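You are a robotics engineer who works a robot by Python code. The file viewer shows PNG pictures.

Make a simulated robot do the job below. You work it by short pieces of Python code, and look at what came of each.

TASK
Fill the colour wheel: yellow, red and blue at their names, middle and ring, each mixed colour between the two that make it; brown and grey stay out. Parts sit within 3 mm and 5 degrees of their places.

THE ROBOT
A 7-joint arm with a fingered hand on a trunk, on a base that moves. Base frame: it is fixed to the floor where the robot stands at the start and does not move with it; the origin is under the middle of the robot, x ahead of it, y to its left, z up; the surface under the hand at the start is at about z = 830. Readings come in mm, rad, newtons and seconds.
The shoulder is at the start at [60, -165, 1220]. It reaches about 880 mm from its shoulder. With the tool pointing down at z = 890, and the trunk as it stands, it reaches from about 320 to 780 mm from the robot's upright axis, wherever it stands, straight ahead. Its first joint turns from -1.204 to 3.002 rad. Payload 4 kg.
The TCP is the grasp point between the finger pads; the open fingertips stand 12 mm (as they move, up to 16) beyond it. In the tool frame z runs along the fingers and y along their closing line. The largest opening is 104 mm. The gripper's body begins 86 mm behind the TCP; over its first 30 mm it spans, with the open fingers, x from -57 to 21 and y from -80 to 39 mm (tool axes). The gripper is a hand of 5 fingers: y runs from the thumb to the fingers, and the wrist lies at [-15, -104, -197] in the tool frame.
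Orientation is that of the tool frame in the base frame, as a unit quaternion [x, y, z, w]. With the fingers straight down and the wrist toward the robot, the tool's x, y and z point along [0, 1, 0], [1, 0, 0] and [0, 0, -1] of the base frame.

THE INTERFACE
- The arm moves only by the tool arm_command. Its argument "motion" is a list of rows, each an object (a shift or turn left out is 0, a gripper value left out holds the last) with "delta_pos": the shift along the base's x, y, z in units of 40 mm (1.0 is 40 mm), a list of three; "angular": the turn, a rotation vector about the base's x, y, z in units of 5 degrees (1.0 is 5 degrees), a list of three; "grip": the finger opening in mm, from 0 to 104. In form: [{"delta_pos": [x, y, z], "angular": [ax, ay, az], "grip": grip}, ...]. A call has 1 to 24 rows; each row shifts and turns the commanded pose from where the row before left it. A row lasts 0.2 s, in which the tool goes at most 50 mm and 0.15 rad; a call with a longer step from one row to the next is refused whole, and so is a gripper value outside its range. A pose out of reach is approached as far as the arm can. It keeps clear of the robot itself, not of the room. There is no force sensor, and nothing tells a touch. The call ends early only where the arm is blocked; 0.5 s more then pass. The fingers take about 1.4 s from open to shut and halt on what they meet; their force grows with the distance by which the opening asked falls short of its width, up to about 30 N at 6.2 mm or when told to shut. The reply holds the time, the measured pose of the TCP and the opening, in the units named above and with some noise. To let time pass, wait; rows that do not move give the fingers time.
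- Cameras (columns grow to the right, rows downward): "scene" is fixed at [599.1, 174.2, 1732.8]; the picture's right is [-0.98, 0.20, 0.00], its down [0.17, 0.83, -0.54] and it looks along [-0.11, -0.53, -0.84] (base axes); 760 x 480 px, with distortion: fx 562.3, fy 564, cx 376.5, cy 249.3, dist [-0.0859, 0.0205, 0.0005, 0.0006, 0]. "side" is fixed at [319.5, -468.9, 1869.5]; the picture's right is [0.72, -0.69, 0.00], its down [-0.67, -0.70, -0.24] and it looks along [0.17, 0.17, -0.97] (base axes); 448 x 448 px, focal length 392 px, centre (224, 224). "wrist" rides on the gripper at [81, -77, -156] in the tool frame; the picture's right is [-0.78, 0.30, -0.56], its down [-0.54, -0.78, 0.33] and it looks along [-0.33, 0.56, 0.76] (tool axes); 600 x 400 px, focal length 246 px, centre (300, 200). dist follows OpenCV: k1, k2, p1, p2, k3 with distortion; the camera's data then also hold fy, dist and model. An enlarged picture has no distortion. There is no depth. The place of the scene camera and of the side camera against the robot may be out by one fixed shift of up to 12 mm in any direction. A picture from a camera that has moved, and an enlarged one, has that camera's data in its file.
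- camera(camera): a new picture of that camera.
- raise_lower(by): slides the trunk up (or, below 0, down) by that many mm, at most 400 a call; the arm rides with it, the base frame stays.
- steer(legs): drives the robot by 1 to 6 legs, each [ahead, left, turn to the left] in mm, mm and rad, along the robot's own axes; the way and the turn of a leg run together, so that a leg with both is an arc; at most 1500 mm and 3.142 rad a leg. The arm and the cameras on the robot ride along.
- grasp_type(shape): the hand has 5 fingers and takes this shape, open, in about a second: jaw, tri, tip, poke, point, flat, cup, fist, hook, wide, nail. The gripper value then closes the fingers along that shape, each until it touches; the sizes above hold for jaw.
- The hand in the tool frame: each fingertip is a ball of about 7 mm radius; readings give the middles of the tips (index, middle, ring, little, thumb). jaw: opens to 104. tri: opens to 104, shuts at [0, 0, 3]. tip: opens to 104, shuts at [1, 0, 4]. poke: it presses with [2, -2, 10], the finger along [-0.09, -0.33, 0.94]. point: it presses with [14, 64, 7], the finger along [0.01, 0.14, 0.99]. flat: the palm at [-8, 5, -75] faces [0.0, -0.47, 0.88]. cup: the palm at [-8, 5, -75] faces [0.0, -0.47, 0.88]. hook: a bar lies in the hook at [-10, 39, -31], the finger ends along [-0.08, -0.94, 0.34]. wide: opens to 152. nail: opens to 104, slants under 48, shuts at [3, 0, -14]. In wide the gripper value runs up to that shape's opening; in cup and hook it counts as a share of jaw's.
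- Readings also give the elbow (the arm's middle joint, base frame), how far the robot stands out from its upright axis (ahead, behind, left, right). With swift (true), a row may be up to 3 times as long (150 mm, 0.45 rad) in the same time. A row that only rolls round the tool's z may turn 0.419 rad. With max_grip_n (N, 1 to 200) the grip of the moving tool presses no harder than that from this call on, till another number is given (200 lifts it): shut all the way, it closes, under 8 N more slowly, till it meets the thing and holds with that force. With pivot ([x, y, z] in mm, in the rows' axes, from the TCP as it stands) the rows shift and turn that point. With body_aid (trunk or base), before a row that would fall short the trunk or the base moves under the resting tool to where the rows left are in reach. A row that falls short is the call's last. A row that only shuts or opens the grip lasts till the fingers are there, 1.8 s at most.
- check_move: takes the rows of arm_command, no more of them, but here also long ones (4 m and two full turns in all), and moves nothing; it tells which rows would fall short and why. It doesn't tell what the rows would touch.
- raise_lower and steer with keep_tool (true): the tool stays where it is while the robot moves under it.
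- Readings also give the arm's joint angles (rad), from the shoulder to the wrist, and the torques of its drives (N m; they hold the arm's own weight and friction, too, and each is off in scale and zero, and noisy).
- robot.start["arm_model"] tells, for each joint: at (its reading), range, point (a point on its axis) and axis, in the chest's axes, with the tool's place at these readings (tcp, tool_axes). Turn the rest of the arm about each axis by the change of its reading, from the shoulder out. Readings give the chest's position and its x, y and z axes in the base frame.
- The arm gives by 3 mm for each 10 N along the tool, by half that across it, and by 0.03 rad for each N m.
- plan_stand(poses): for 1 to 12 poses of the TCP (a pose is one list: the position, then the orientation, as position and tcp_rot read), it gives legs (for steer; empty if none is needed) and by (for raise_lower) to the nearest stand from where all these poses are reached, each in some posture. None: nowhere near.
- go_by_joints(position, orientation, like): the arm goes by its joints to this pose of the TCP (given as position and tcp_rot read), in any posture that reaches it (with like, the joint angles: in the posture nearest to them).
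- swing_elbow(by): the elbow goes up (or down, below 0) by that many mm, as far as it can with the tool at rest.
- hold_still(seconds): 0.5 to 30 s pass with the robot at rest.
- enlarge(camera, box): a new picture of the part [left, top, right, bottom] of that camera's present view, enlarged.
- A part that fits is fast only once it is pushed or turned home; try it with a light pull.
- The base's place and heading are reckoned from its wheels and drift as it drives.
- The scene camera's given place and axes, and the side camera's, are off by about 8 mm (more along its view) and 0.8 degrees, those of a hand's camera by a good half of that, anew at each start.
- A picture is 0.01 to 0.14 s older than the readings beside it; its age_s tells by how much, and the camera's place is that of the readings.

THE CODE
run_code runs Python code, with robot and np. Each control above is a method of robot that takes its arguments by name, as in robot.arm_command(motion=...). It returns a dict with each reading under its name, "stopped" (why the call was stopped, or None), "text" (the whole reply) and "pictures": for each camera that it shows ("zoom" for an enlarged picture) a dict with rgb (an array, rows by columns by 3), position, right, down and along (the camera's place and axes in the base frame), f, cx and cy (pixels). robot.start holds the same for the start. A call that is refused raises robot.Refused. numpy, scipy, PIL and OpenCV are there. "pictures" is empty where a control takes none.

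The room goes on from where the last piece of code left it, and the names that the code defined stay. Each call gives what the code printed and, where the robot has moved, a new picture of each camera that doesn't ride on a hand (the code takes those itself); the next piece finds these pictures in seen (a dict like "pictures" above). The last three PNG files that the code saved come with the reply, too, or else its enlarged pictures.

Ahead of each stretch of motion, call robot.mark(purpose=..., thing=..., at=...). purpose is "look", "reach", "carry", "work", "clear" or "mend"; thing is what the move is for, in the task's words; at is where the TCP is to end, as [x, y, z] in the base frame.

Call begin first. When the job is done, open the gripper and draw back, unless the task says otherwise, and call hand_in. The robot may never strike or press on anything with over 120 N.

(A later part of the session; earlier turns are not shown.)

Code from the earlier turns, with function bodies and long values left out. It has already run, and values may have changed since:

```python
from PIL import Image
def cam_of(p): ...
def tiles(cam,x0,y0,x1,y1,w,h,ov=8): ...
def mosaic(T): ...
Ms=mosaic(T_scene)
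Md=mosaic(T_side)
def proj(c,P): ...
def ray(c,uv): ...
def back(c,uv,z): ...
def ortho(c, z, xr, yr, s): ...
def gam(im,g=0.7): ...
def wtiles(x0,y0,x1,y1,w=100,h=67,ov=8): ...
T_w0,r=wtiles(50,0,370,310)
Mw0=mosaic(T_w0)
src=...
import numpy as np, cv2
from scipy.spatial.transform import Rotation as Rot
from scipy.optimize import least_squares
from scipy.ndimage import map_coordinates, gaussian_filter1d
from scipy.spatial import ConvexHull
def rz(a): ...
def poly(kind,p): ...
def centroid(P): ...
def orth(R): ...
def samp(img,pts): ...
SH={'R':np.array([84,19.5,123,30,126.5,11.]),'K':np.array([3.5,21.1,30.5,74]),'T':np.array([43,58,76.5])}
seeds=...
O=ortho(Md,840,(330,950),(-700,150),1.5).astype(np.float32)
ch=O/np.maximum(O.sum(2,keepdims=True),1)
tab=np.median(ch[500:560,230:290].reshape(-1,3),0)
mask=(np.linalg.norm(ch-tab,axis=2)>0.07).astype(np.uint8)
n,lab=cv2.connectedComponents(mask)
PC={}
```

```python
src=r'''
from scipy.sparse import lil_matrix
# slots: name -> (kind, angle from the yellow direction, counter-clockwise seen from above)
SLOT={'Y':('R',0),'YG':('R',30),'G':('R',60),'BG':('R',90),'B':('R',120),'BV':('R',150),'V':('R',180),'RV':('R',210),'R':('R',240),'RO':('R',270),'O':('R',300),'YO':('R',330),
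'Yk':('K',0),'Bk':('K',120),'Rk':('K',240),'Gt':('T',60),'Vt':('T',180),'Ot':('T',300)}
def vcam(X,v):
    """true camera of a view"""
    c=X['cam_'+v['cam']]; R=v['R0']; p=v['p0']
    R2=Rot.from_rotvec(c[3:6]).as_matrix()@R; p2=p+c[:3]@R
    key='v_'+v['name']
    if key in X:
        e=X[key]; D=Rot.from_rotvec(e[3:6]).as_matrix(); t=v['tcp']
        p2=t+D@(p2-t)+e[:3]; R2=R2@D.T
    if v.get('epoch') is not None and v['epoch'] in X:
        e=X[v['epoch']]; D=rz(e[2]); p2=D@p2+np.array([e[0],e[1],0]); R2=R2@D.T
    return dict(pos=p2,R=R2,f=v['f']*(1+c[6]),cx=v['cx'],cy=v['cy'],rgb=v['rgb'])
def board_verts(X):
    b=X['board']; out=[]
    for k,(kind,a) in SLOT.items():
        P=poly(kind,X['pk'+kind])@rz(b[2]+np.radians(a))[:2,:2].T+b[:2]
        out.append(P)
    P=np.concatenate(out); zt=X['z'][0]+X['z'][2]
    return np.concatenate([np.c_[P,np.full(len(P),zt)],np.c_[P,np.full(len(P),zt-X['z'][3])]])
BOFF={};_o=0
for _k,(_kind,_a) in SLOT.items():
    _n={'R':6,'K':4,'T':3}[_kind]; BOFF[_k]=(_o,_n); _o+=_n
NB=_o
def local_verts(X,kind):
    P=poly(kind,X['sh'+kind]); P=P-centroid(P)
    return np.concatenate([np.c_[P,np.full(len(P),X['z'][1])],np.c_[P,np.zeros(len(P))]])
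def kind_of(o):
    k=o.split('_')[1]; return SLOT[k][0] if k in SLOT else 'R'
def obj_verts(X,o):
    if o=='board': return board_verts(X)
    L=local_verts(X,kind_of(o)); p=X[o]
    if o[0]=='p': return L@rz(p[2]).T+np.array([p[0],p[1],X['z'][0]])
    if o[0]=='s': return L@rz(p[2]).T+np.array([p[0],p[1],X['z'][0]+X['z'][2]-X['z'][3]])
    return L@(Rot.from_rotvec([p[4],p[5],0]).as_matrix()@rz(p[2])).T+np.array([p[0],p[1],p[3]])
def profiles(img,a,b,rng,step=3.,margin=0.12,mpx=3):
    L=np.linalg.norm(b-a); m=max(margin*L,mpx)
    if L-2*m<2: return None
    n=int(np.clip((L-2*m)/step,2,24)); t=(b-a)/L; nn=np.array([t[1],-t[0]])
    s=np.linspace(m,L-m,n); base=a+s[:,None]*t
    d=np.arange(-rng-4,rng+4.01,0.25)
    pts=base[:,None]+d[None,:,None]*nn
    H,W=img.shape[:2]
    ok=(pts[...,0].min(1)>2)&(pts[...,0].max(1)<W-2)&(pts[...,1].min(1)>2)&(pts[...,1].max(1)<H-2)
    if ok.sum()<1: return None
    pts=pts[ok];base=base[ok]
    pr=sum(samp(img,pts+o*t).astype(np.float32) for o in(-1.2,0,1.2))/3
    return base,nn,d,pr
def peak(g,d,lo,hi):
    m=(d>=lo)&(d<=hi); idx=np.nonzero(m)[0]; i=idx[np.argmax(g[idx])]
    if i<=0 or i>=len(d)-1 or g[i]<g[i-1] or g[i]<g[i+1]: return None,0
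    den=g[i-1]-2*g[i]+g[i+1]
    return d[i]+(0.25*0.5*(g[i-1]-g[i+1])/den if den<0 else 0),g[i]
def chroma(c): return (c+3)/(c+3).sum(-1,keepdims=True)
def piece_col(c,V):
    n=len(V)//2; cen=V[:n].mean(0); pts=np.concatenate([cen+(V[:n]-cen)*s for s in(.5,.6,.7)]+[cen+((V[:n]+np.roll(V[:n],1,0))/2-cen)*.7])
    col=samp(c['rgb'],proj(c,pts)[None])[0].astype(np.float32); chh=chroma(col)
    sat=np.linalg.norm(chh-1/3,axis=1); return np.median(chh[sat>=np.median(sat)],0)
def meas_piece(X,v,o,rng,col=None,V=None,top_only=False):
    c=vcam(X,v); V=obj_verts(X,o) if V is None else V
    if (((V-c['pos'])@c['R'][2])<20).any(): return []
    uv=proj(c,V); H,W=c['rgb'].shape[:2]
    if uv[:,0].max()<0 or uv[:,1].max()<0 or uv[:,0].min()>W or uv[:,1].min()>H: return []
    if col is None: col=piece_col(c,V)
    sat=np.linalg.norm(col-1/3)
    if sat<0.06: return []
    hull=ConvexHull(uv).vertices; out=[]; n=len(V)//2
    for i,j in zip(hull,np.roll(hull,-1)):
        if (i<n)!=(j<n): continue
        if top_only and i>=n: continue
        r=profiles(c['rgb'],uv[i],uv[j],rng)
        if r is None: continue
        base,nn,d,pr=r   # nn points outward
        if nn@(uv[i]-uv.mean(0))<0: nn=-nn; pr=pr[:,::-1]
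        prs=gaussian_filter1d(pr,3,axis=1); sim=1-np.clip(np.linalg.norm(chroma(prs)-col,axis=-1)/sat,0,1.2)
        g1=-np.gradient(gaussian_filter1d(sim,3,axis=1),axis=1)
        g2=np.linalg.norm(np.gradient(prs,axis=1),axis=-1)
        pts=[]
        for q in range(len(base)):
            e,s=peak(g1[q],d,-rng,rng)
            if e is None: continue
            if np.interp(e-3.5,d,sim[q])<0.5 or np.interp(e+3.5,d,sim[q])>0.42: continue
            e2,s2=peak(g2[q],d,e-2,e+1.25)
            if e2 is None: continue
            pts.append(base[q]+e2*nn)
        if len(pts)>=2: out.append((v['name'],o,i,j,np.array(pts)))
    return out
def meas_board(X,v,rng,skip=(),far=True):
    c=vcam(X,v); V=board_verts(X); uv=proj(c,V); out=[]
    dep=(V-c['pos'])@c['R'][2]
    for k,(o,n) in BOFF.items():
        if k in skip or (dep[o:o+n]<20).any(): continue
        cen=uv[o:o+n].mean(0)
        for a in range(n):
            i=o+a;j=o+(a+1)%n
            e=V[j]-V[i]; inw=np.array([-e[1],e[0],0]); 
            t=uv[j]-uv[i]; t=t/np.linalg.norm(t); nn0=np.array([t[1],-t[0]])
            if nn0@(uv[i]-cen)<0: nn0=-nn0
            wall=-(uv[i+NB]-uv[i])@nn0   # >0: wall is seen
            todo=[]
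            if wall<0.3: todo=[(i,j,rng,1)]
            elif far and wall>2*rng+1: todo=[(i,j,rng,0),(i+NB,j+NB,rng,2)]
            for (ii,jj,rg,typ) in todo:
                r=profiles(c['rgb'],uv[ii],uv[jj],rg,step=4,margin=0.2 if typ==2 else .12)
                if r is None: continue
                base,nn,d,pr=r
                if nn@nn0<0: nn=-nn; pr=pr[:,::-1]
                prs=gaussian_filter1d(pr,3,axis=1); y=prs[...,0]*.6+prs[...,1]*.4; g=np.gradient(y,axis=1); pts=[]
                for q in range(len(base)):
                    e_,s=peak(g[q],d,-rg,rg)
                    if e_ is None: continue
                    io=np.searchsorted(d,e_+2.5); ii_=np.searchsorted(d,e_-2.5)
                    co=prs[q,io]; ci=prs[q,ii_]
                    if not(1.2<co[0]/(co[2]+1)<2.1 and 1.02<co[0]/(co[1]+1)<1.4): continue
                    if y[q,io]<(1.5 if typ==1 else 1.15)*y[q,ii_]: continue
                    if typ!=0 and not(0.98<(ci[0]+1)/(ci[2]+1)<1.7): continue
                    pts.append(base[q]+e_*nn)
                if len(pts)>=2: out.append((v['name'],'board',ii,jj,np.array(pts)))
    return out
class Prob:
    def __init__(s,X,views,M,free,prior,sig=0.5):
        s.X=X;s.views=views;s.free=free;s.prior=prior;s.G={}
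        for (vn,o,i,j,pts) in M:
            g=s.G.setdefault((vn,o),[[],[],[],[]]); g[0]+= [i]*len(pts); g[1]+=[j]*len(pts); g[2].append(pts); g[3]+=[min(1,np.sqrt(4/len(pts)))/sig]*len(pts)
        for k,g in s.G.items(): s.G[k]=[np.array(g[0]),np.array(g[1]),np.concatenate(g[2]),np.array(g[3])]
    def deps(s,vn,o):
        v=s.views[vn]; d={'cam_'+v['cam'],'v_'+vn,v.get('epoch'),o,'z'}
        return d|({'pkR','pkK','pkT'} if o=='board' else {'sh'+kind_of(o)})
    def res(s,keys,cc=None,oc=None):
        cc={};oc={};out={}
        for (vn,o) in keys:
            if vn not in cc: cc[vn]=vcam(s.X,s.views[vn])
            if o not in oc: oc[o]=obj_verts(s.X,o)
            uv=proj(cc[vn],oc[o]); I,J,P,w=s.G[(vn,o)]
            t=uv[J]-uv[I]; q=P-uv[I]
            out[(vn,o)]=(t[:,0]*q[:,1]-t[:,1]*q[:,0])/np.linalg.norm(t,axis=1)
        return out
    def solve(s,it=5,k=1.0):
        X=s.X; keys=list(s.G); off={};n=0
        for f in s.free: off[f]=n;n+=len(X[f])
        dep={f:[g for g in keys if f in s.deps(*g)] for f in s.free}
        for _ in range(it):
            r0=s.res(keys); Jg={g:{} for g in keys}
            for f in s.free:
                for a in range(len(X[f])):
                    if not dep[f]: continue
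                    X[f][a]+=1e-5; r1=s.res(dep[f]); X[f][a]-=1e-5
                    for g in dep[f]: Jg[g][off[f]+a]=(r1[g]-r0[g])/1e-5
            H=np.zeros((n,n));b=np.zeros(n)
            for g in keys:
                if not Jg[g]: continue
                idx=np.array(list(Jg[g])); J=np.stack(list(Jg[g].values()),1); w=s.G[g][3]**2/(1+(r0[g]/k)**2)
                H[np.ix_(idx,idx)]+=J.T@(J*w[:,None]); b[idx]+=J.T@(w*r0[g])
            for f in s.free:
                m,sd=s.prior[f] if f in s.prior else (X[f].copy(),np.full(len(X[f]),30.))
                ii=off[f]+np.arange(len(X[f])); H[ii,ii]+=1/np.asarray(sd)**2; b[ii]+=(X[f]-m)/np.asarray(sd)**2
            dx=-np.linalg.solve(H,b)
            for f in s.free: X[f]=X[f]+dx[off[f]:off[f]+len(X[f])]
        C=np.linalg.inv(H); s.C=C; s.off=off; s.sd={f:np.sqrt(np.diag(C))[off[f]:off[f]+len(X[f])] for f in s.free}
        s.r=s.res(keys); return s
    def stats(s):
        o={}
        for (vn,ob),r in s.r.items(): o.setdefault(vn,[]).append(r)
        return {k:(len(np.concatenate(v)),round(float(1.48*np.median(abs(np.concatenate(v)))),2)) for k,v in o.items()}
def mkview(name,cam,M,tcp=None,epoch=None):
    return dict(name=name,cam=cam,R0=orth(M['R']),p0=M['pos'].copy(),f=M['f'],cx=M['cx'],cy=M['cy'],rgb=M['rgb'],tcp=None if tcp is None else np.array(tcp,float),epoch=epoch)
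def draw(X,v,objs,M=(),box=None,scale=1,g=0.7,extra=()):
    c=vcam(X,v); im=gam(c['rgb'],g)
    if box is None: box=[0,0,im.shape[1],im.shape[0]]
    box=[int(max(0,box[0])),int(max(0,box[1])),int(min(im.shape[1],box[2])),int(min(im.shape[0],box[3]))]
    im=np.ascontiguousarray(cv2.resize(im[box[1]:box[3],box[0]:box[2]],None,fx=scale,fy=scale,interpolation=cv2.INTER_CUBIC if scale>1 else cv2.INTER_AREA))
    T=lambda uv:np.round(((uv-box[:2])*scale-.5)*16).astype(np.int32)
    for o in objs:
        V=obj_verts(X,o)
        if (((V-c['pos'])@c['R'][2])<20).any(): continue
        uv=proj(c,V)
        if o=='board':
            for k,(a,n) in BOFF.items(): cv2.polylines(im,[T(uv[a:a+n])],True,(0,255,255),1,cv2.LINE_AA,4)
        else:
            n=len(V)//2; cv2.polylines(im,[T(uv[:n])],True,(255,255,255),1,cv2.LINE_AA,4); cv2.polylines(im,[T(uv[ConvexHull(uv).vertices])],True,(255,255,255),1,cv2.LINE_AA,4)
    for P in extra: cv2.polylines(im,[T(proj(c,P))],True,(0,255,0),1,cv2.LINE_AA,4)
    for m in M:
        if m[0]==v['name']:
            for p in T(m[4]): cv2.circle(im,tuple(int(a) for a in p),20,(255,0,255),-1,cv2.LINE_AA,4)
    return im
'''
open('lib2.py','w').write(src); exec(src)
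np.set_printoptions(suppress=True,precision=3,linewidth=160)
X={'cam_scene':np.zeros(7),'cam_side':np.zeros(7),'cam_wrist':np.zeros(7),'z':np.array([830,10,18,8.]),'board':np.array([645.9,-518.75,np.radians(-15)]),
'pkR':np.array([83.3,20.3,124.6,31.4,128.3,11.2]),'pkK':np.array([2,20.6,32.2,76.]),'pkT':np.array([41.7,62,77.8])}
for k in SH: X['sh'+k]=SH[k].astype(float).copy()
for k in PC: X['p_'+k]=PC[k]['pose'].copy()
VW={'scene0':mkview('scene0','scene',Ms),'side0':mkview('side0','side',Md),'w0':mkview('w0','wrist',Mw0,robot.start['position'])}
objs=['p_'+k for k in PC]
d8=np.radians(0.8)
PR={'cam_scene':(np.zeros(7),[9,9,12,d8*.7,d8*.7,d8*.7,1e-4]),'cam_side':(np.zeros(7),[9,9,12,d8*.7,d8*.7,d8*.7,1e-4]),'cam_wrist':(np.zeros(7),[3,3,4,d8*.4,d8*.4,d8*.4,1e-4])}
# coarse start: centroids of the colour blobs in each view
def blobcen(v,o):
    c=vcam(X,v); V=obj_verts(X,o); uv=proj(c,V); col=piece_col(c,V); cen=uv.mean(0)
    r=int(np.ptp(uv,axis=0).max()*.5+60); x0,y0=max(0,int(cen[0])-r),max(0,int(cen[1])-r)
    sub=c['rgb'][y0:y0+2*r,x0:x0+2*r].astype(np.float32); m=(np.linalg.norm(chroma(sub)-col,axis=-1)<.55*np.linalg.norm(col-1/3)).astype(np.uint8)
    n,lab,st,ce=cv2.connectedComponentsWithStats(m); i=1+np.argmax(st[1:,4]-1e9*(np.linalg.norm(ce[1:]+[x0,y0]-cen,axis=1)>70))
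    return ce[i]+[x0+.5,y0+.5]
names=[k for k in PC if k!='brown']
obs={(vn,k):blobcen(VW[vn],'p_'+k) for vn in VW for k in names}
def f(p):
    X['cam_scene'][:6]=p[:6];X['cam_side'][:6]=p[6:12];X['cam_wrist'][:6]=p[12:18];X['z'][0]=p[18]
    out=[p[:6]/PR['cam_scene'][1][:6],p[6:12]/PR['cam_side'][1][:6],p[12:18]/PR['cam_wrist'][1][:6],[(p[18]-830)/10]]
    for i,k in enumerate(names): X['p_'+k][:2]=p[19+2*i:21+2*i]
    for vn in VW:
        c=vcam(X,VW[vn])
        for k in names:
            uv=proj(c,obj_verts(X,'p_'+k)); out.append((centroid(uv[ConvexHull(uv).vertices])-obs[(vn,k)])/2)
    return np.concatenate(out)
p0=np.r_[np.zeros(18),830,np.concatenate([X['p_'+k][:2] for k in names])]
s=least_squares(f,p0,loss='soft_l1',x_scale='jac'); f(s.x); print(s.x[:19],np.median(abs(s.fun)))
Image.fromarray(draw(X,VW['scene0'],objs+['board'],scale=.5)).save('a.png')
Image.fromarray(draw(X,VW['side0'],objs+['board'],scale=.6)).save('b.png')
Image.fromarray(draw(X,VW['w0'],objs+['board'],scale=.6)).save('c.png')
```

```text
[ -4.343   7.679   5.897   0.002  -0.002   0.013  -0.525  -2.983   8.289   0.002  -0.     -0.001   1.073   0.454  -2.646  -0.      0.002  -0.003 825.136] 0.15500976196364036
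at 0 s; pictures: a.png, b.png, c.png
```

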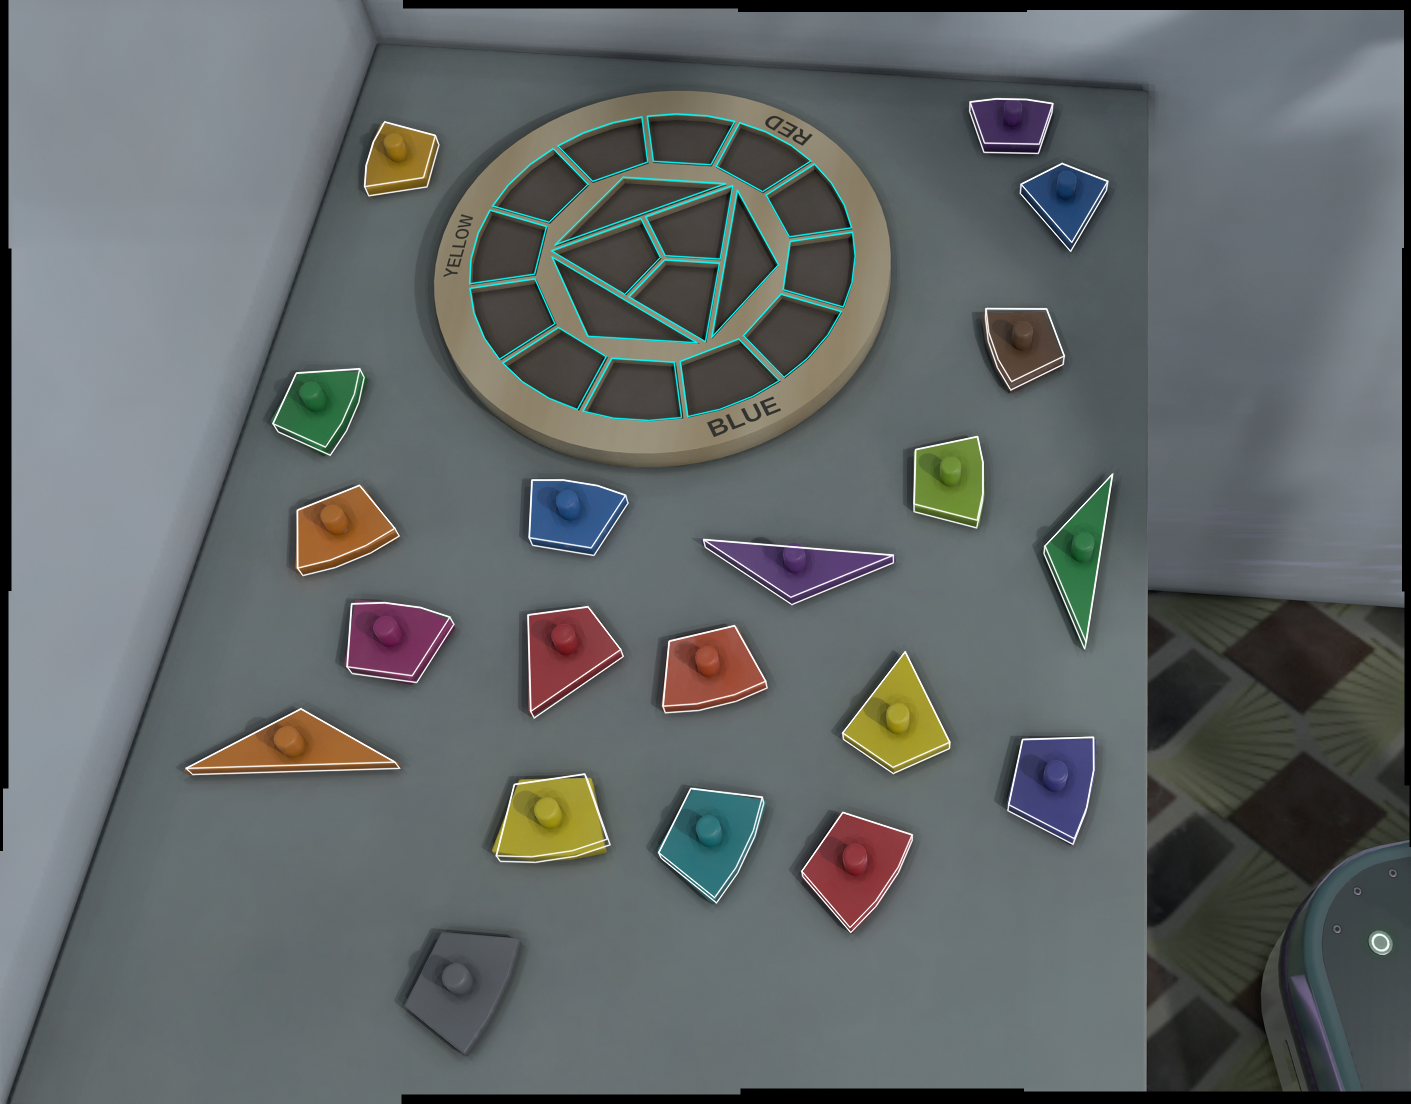

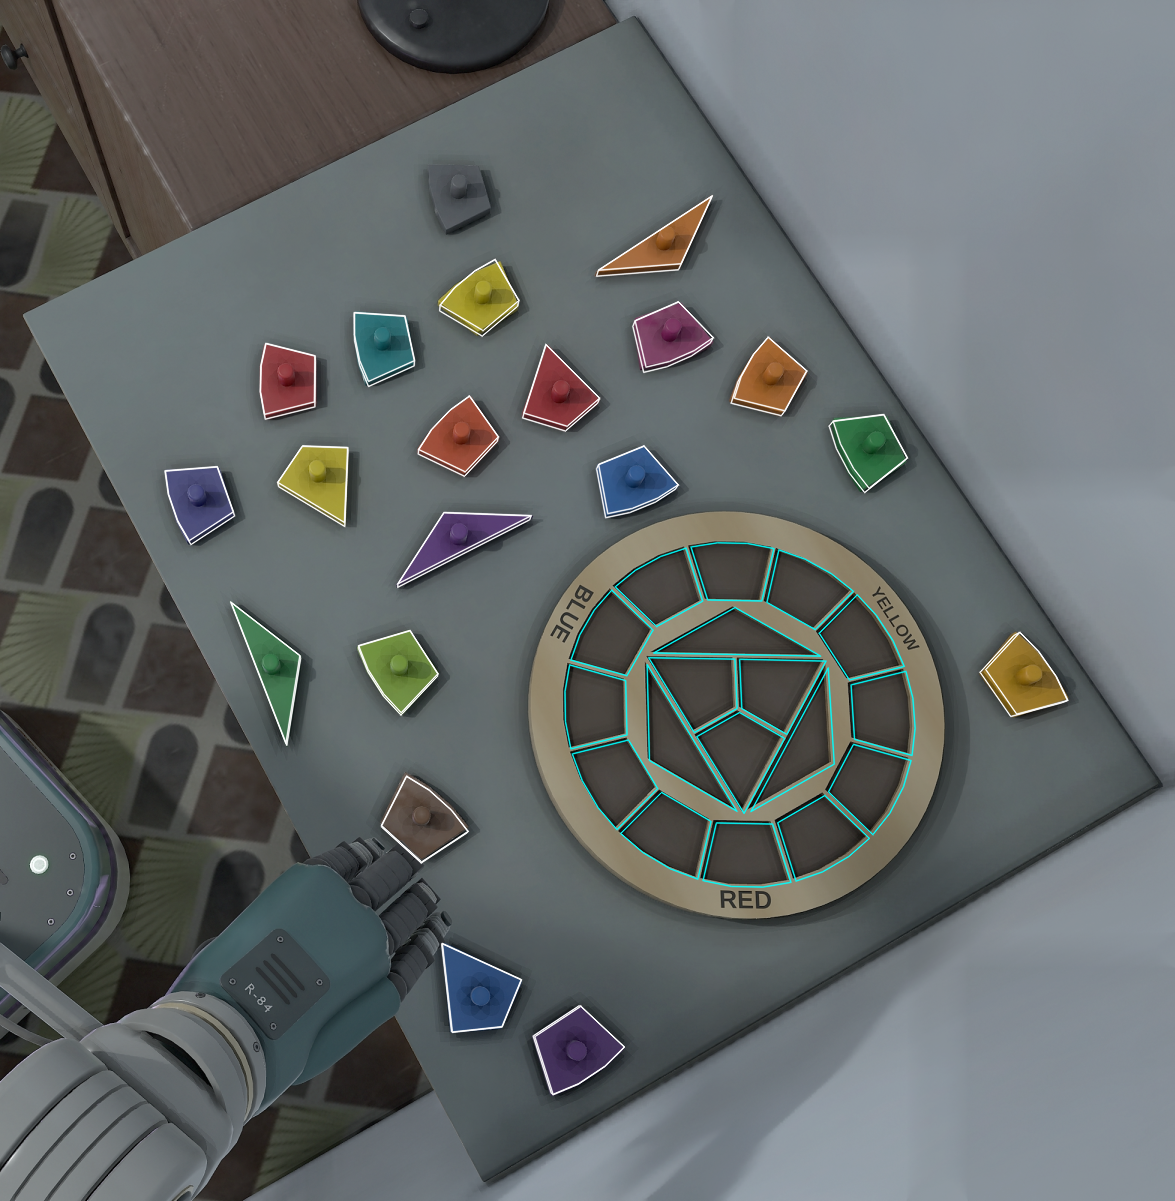

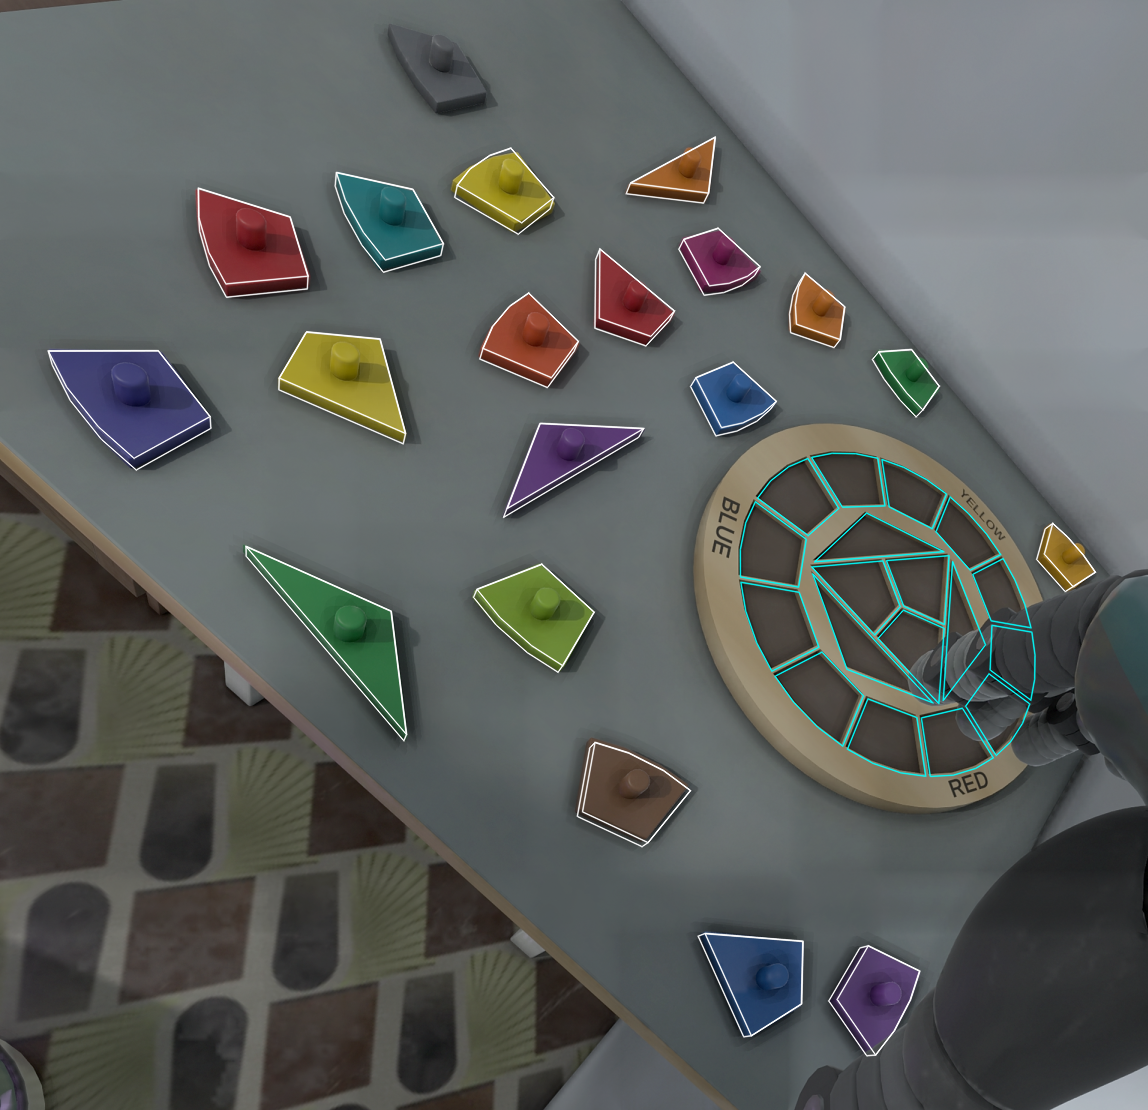

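```python
X['p_Y'][2]-=np.radians(6)
objs=['p_'+k for k in names]
PR['z']=(np.array([830,10,18,8.]),[10,5,5,5])
free=['cam_scene','cam_side','cam_wrist','z','board','pkR','pkK','pkT','shR','shK','shT']+objs
for rng,k in((10,4),(6,2),(3,1),(2,.7),(2,.7)):
    M=[]
    for vn,v in VW.items():
        M+=meas_board(X,v,min(rng,6))
        for o in objs: M+=meas_piece(X,v,o,rng)
    P=Prob(X,VW,M,free,PR).solve(3,k); print(rng,P.stats(),X['z'])
for f in free: print(f,X[f],P.sd[f]) if f[:2]!='p_' else print(f,X[f][:2],np.degrees(X[f][2]).round(1))
Image.fromarray(draw(X,VW['scene0'],[],M,box=[500,100,2300,1450],scale=.8)).save('a.png')
Image.fromarray(draw(X,VW['w0'],[],M,box=[0,200,1900,1400],scale=.8)).save('b.png')
```

```text
10 {'scene0': (3156, 0.23), 'side0': (1968, 0.28), 'w0': (1977, 0.29)} [827.935   8.087  18.25    4.746]
6 {'scene0': (2499, 0.25), 'side0': (2089, 0.18), 'w0': (1995, 0.23)} [828.153   7.881  18.243   8.   ]
3 {'scene0': (3160, 0.18), 'side0': (2158, 0.14), 'w0': (2388, 0.17)} [828.206   7.719  18.161   4.778]
2 {'scene0': (3570, 0.16), 'side0': (2067, 0.14), 'w0': (2537, 0.16)} [828.167   7.676  18.167   4.728]
2 {'scene0': (3525, 0.16), 'side0': (2069, 0.14), 'w0': (2541, 0.17)} [828.148   7.673  18.167   4.731]
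cam_scene [-6.86   8.045  6.72   0.002 -0.005  0.013  0.   ] [3.759 3.387 6.456 0.    0.002 0.003 0.   ]
cam_side [ 1.103 -4.034  9.059  0.002  0.002 -0.002  0.   ] [2.948 2.644 5.881 0.    0.001 0.004 0.   ]
cam_wrist [ 0.945  0.93  -2.862 -0.002  0.003 -0.004  0.   ] [2.6   2.682 3.296 0.002 0.001 0.003 0.   ]
z [828.148   7.673  18.167   4.731] [5.173 0.088 0.168 0.05 ]
board [ 643.999 -514.671   -0.262] [3.966 3.362 0.004]
pkR [ 82.33   20.444 123.768  31.544 127.372  11.162] [0.722 0.183 1.085 0.279 1.116 0.239]
pkK [ 1.824 20.229 31.901 75.5  ] [0.08  0.19  0.288 0.677]
pkT [40.882 62.224 76.822] [0.361 0.57  0.678]
shR [ 83.245  19.903 123.469  30.678 126.946  11.02 ] [17.322  0.178 17.321  0.271 17.321  0.213]
shK [ 3.038 20.936 31.031 74.638] [17.323 17.321  0.278 17.325]
shT [42.492 59.866 77.009] [21.214  0.539 21.214]
p_YO [ 818.232 -647.85 ] -10.6
p_V [ 386.033 -601.148] -102.6
p_Bk [ 364.552 -525.878] 80.4
p_G [ 872.854 -447.383] 153.2
p_O [ 859.896 -354.939] 103.5
p_B [ 720.896 -339.335] -111.0
p_YG [ 487.857 -319.446] 169.2
p_Gt [ 420.377 -253.28 ] -22.1
p_Vt [ 591.312 -277.992] 73.8
p_RV [ 829.93  -275.076] -114.0
p_Rk [ 731.533 -248.121] 55.9
p_RO [ 650.328 -221.121] 92.5
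p_Yk [ 548.355 -169.86 ] -105.8
p_BV [ 469.255 -117.197] 153.4
p_Ot [ 884.872 -217.056] -98.9
p_Y [ 746.396 -148.683] 80.6
p_BG [ 661.217 -122.297] 144.0
p_R [586.094 -91.997] 137.5
at 0 s; pictures: a.png, b.png
```

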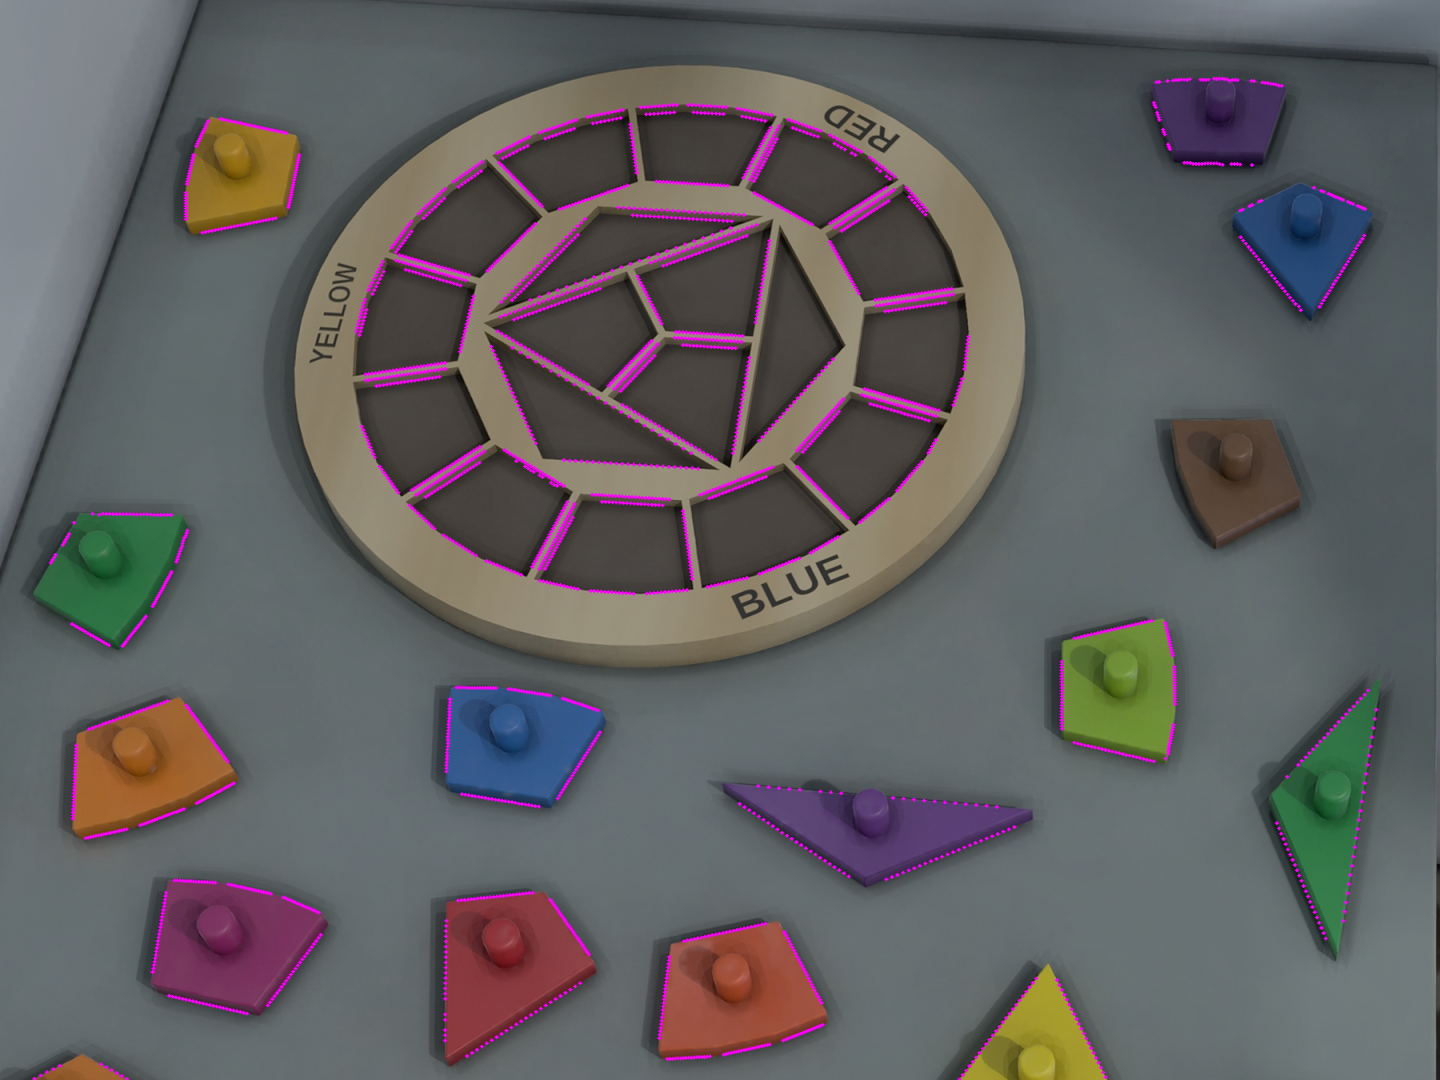

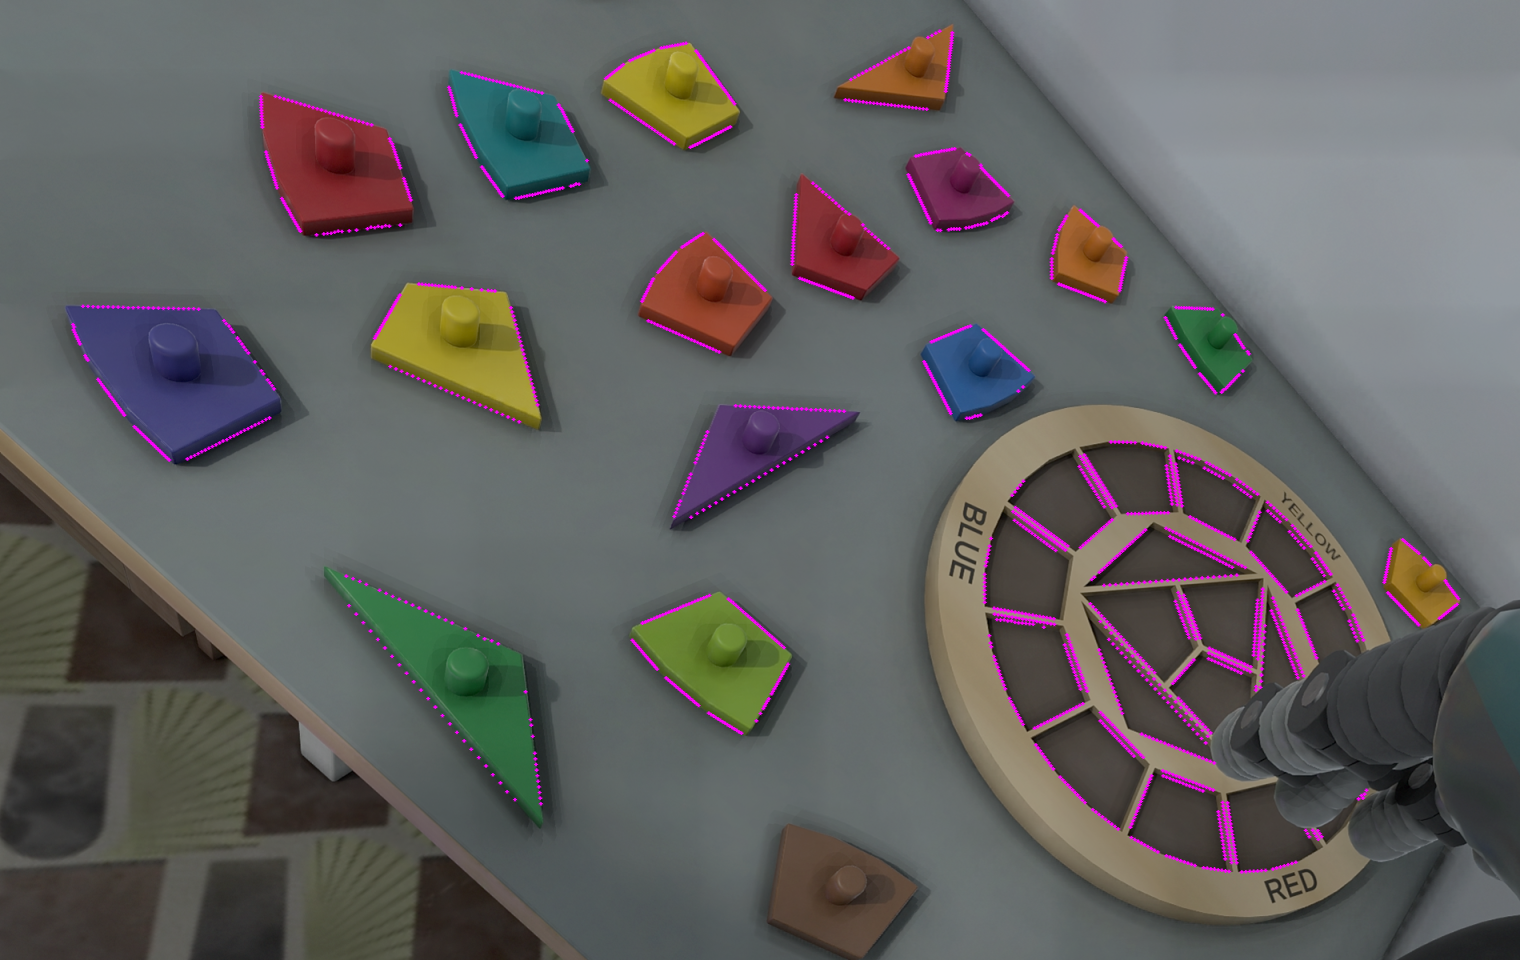

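```python
def circ(c,r,n=40): a=np.linspace(0,2*np.pi,n,endpoint=False); return np.array(c)+np.c_[r*np.cos(a),r*np.sin(a),0*a]
rows=[]
for vn in ('w0','scene0','side0'):
    row=[]
    for k in('BV','Yk','Gt','Y','Ot'):
        p=X['p_'+k]; z0=X['z'][0]+X['z'][1]; c=vcam(X,VW[vn]); u=proj(c,np.array([p[0],p[1],z0+8]))
        row.append(draw(X,VW[vn],[],box=[int(u[0])-50,int(u[1])-50,int(u[0])+50,int(u[1])+50],scale=3,extra=[circ([p[0],p[1],z0],7),circ([p[0],p[1],z0+16],7)]))
    rows.append(np.hstack(row))
Image.fromarray(np.vstack(rows)).save('a.png')
cd=vcam(X,VW['side0']); cs=vcam(X,VW['scene0']); zt=X['z'][0]
print('table corners side',back(cd,np.array([[23,315],[637,16],[1162,785],[485,1183]])/.6,zt))
print('table corners scene',back(cs,np.array([[378,43],[1148,89],[1147,1000],[20,1070]])/.5,zt))
print('wall foot',back(cs,np.array([[1160,592],[1400,607]])/.5,0), back(cd,np.array([[250,1199],[405,1108]])/.6,0))
cw=vcam(X,VW['w0'])
print('legs',back(cw,np.array([[250,703],[226,682],[535,955]])/.6,0))
print('base',[back(cd,np.array([[128,880],[100,800],[75,960],[0,710]])/.6,z) for z in(200,300)])
print('base',[back(cs,np.array([[1265,960],[1320,870],[1400,845]])/.5,z) for z in(200,300)])
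```

```text
table corners side [[ 473.799   98.186  828.148]
 [1028.283  -53.514  828.148]
 [ 832.261 -771.612  828.148]
 [ 278.821 -620.391  828.148]]
table corners scene [[ 832.669 -769.49   828.148]
 [ 278.751 -620.198  828.148]
 [ 447.851    4.974  828.148]
 [1022.395  -70.856  828.148]]
wall foot [[ 167.308 -591.967    0.   ]
 [-100.784 -521.557    0.   ]] [[  18.963 -555.701    0.   ]
 [ 232.296 -612.278    0.   ]]
legs [[ 619.614  -62.704    0.   ]
 [ 628.98   -26.536    0.   ]
 [ 496.013 -529.941    0.   ]]
base [array([[ 185.521, -191.332,  200.   ],
       [ 223.557,  -98.461,  200.   ],
       [  81.274, -216.993,  200.   ],
       [ 208.313,   66.262,  200.   ]]), array([[ 193.886, -207.818,  300.   ],
       [ 229.633, -120.535,  300.   ],
       [  95.913, -231.934,  300.   ],
       [ 215.306,   34.274,  300.   ]])]
base [array([[ 222.223, -128.58 ,  200.   ],
       [ 147.228, -197.578,  200.   ],
       [  65.566, -205.963,  200.   ]]), array([[ 247.455, -108.582,  300.   ],
       [ 177.385, -173.049,  300.   ],
       [ 101.085, -180.883,  300.   ]])]
at 0 s; pictures: a.png
```

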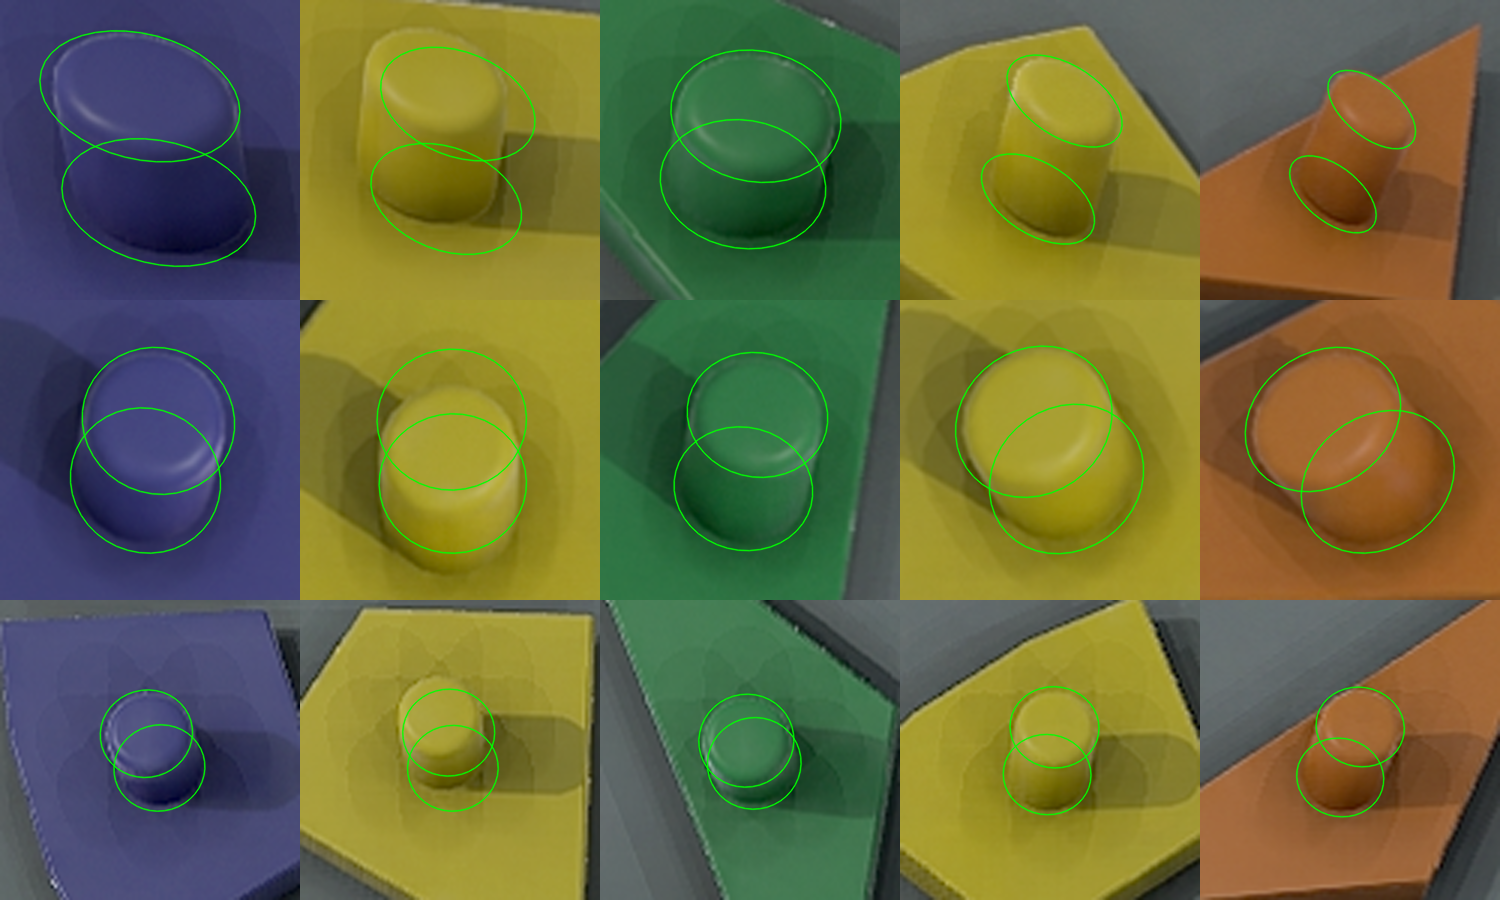

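```python
src=r'''
AM=robot.start['arm_model']
AQ=np.array(AM['at']);AP=np.array(AM['point']);AA=np.array(AM['axis']);AA=AA/np.linalg.norm(AA,axis=1,keepdims=True);AR=np.array(AM['range'])
AT=np.array(AM['tcp']);ATR=orth(np.array(AM['tool_axes']).T)
def rod(a,t):
    K=np.array([[0,-a[2],a[1]],[a[2],0,-a[0]],[-a[1],a[0],0]]); return np.eye(3)+np.sin(t)*K+(1-np.cos(t))*K@K
def fk(q):
    R=np.eye(3);t=np.zeros(3);pts=[];ax=[]
    for i in range(7):
        pts.append(R@AP[i]+t);ax.append(R@AA[i])
        D=rod(AA[i],q[i]-AQ[i]); t=R@(AP[i]-D@AP[i])+t; R=R@D
    return R@AT+t,R@ATR,np.array(pts),np.array(ax)
TH=np.radians(-15.3); U=np.array([np.cos(TH),np.sin(TH),0]); Vv=np.array([-np.sin(TH),np.cos(TH),0])
RT0=np.array([[0,1,0],[1,0,0],[0,0,-1.]]).T
def tool_R(yaw,tilt=0,roll=0):
    # yaw in the base frame; tilt>0 leans the hand's body back (toward the wrist)
    return rz(yaw)@RT0@Rot.from_rotvec([-tilt,0,0]).as_matrix()@Rot.from_rotvec([0,roll,0]).as_matrix()
'''
open('lib3.py','w').write(src); exec(src)
Ts=tiles('scene',430,0,760,260,254,160,20); Mh=mosaic(Ts); vh=mkview('h','scene',Mh)
Td=tiles('side',0,260,260,448,150,150,20); Mh2=mosaic(Td); vh2=mkview('h2','side',Mh2)
st=robot.start; cp=np.array(st['chest position']); CA=np.array(st['chest axes']).T
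t,R,pts,ax=fk(np.array(st['joint angles'])); print(cp+CA@t,st['position'])
W=pts@CA.T+cp; print(W)
tcp=np.array(st['position']); Rt=Rot.from_quat(st['tcp_rot']).as_matrix()
tips=np.array(st['fingertips'])@Rt.T+tcp; camp=tcp+Rt@[81,-77,-156]
def overlay(v,spheres,scale=1,box=None):
    c=vcam(X,v); im=draw(X,v,[],scale=scale,g=.6)
    for p,r in spheres:
        u=proj(c,p)*scale; rr=c['f']*r/((p-c['pos'])@c['R'][2])*scale
        cv2.circle(im,(int(u[0]*16),int(u[1]*16)),int(rr*16),(255,255,0),1,cv2.LINE_AA,4)
    return im
sph=[(p,7) for p in tips]+[(camp,20),(W[5],50),(W[3],55),(W[1],65),(W[6],45),((W[3]+W[5])/2,45),((W[3]+W[1])/2,45),(cp,100)]+[(np.array([0,0,z]),50) for z in(300,500,700,900)]
Image.fromarray(overlay(vh,sph,1.3)).save('a.png'); Image.fromarray(overlay(vh2,sph,1.5)).save('b.png')
r=robot.check_move(motion=[{'delta_pos':[4,3,-4],'angular':[0,0,-6]}]); print(r)
```

```text
[ 303.023 -420.112 1148.17 ] [303.5, -425.0, 1146.7]
[[  60.3    -94.801 1219.509]
 [  60.3   -164.802 1219.53 ]
 [  45.897 -254.6   1173.334]
 [  23.578 -473.093 1079.578]
 [  82.737 -473.994 1165.504]
 [ 198.566 -434.629 1345.436]
 [ 231.654 -434.754 1301.526]]
{'stopped': None, 'text': 'every row is in reach\nfingertips at the last pose, as now bent (base frame): [[516.0, -327.0, 984.0], [508.0, -343.0, 983.0], [500.0, -357.0, 987.0], [491.0, -369.0, 1006.0], [412.0, -274.0, 985.0]]', 'every row is in reach': '', 'fingertips at the last pose, as now bent (base frame)': [[516.0, -327.0, 984.0], [508.0, -343.0, 983.0], [500.0, -357.0, 987.0], [491.0, -369.0, 1006.0], [412.0, -274.0, 985.0]], 'pictures': {}}
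at 0 s; pictures: scene, side, a.png, b.png
```

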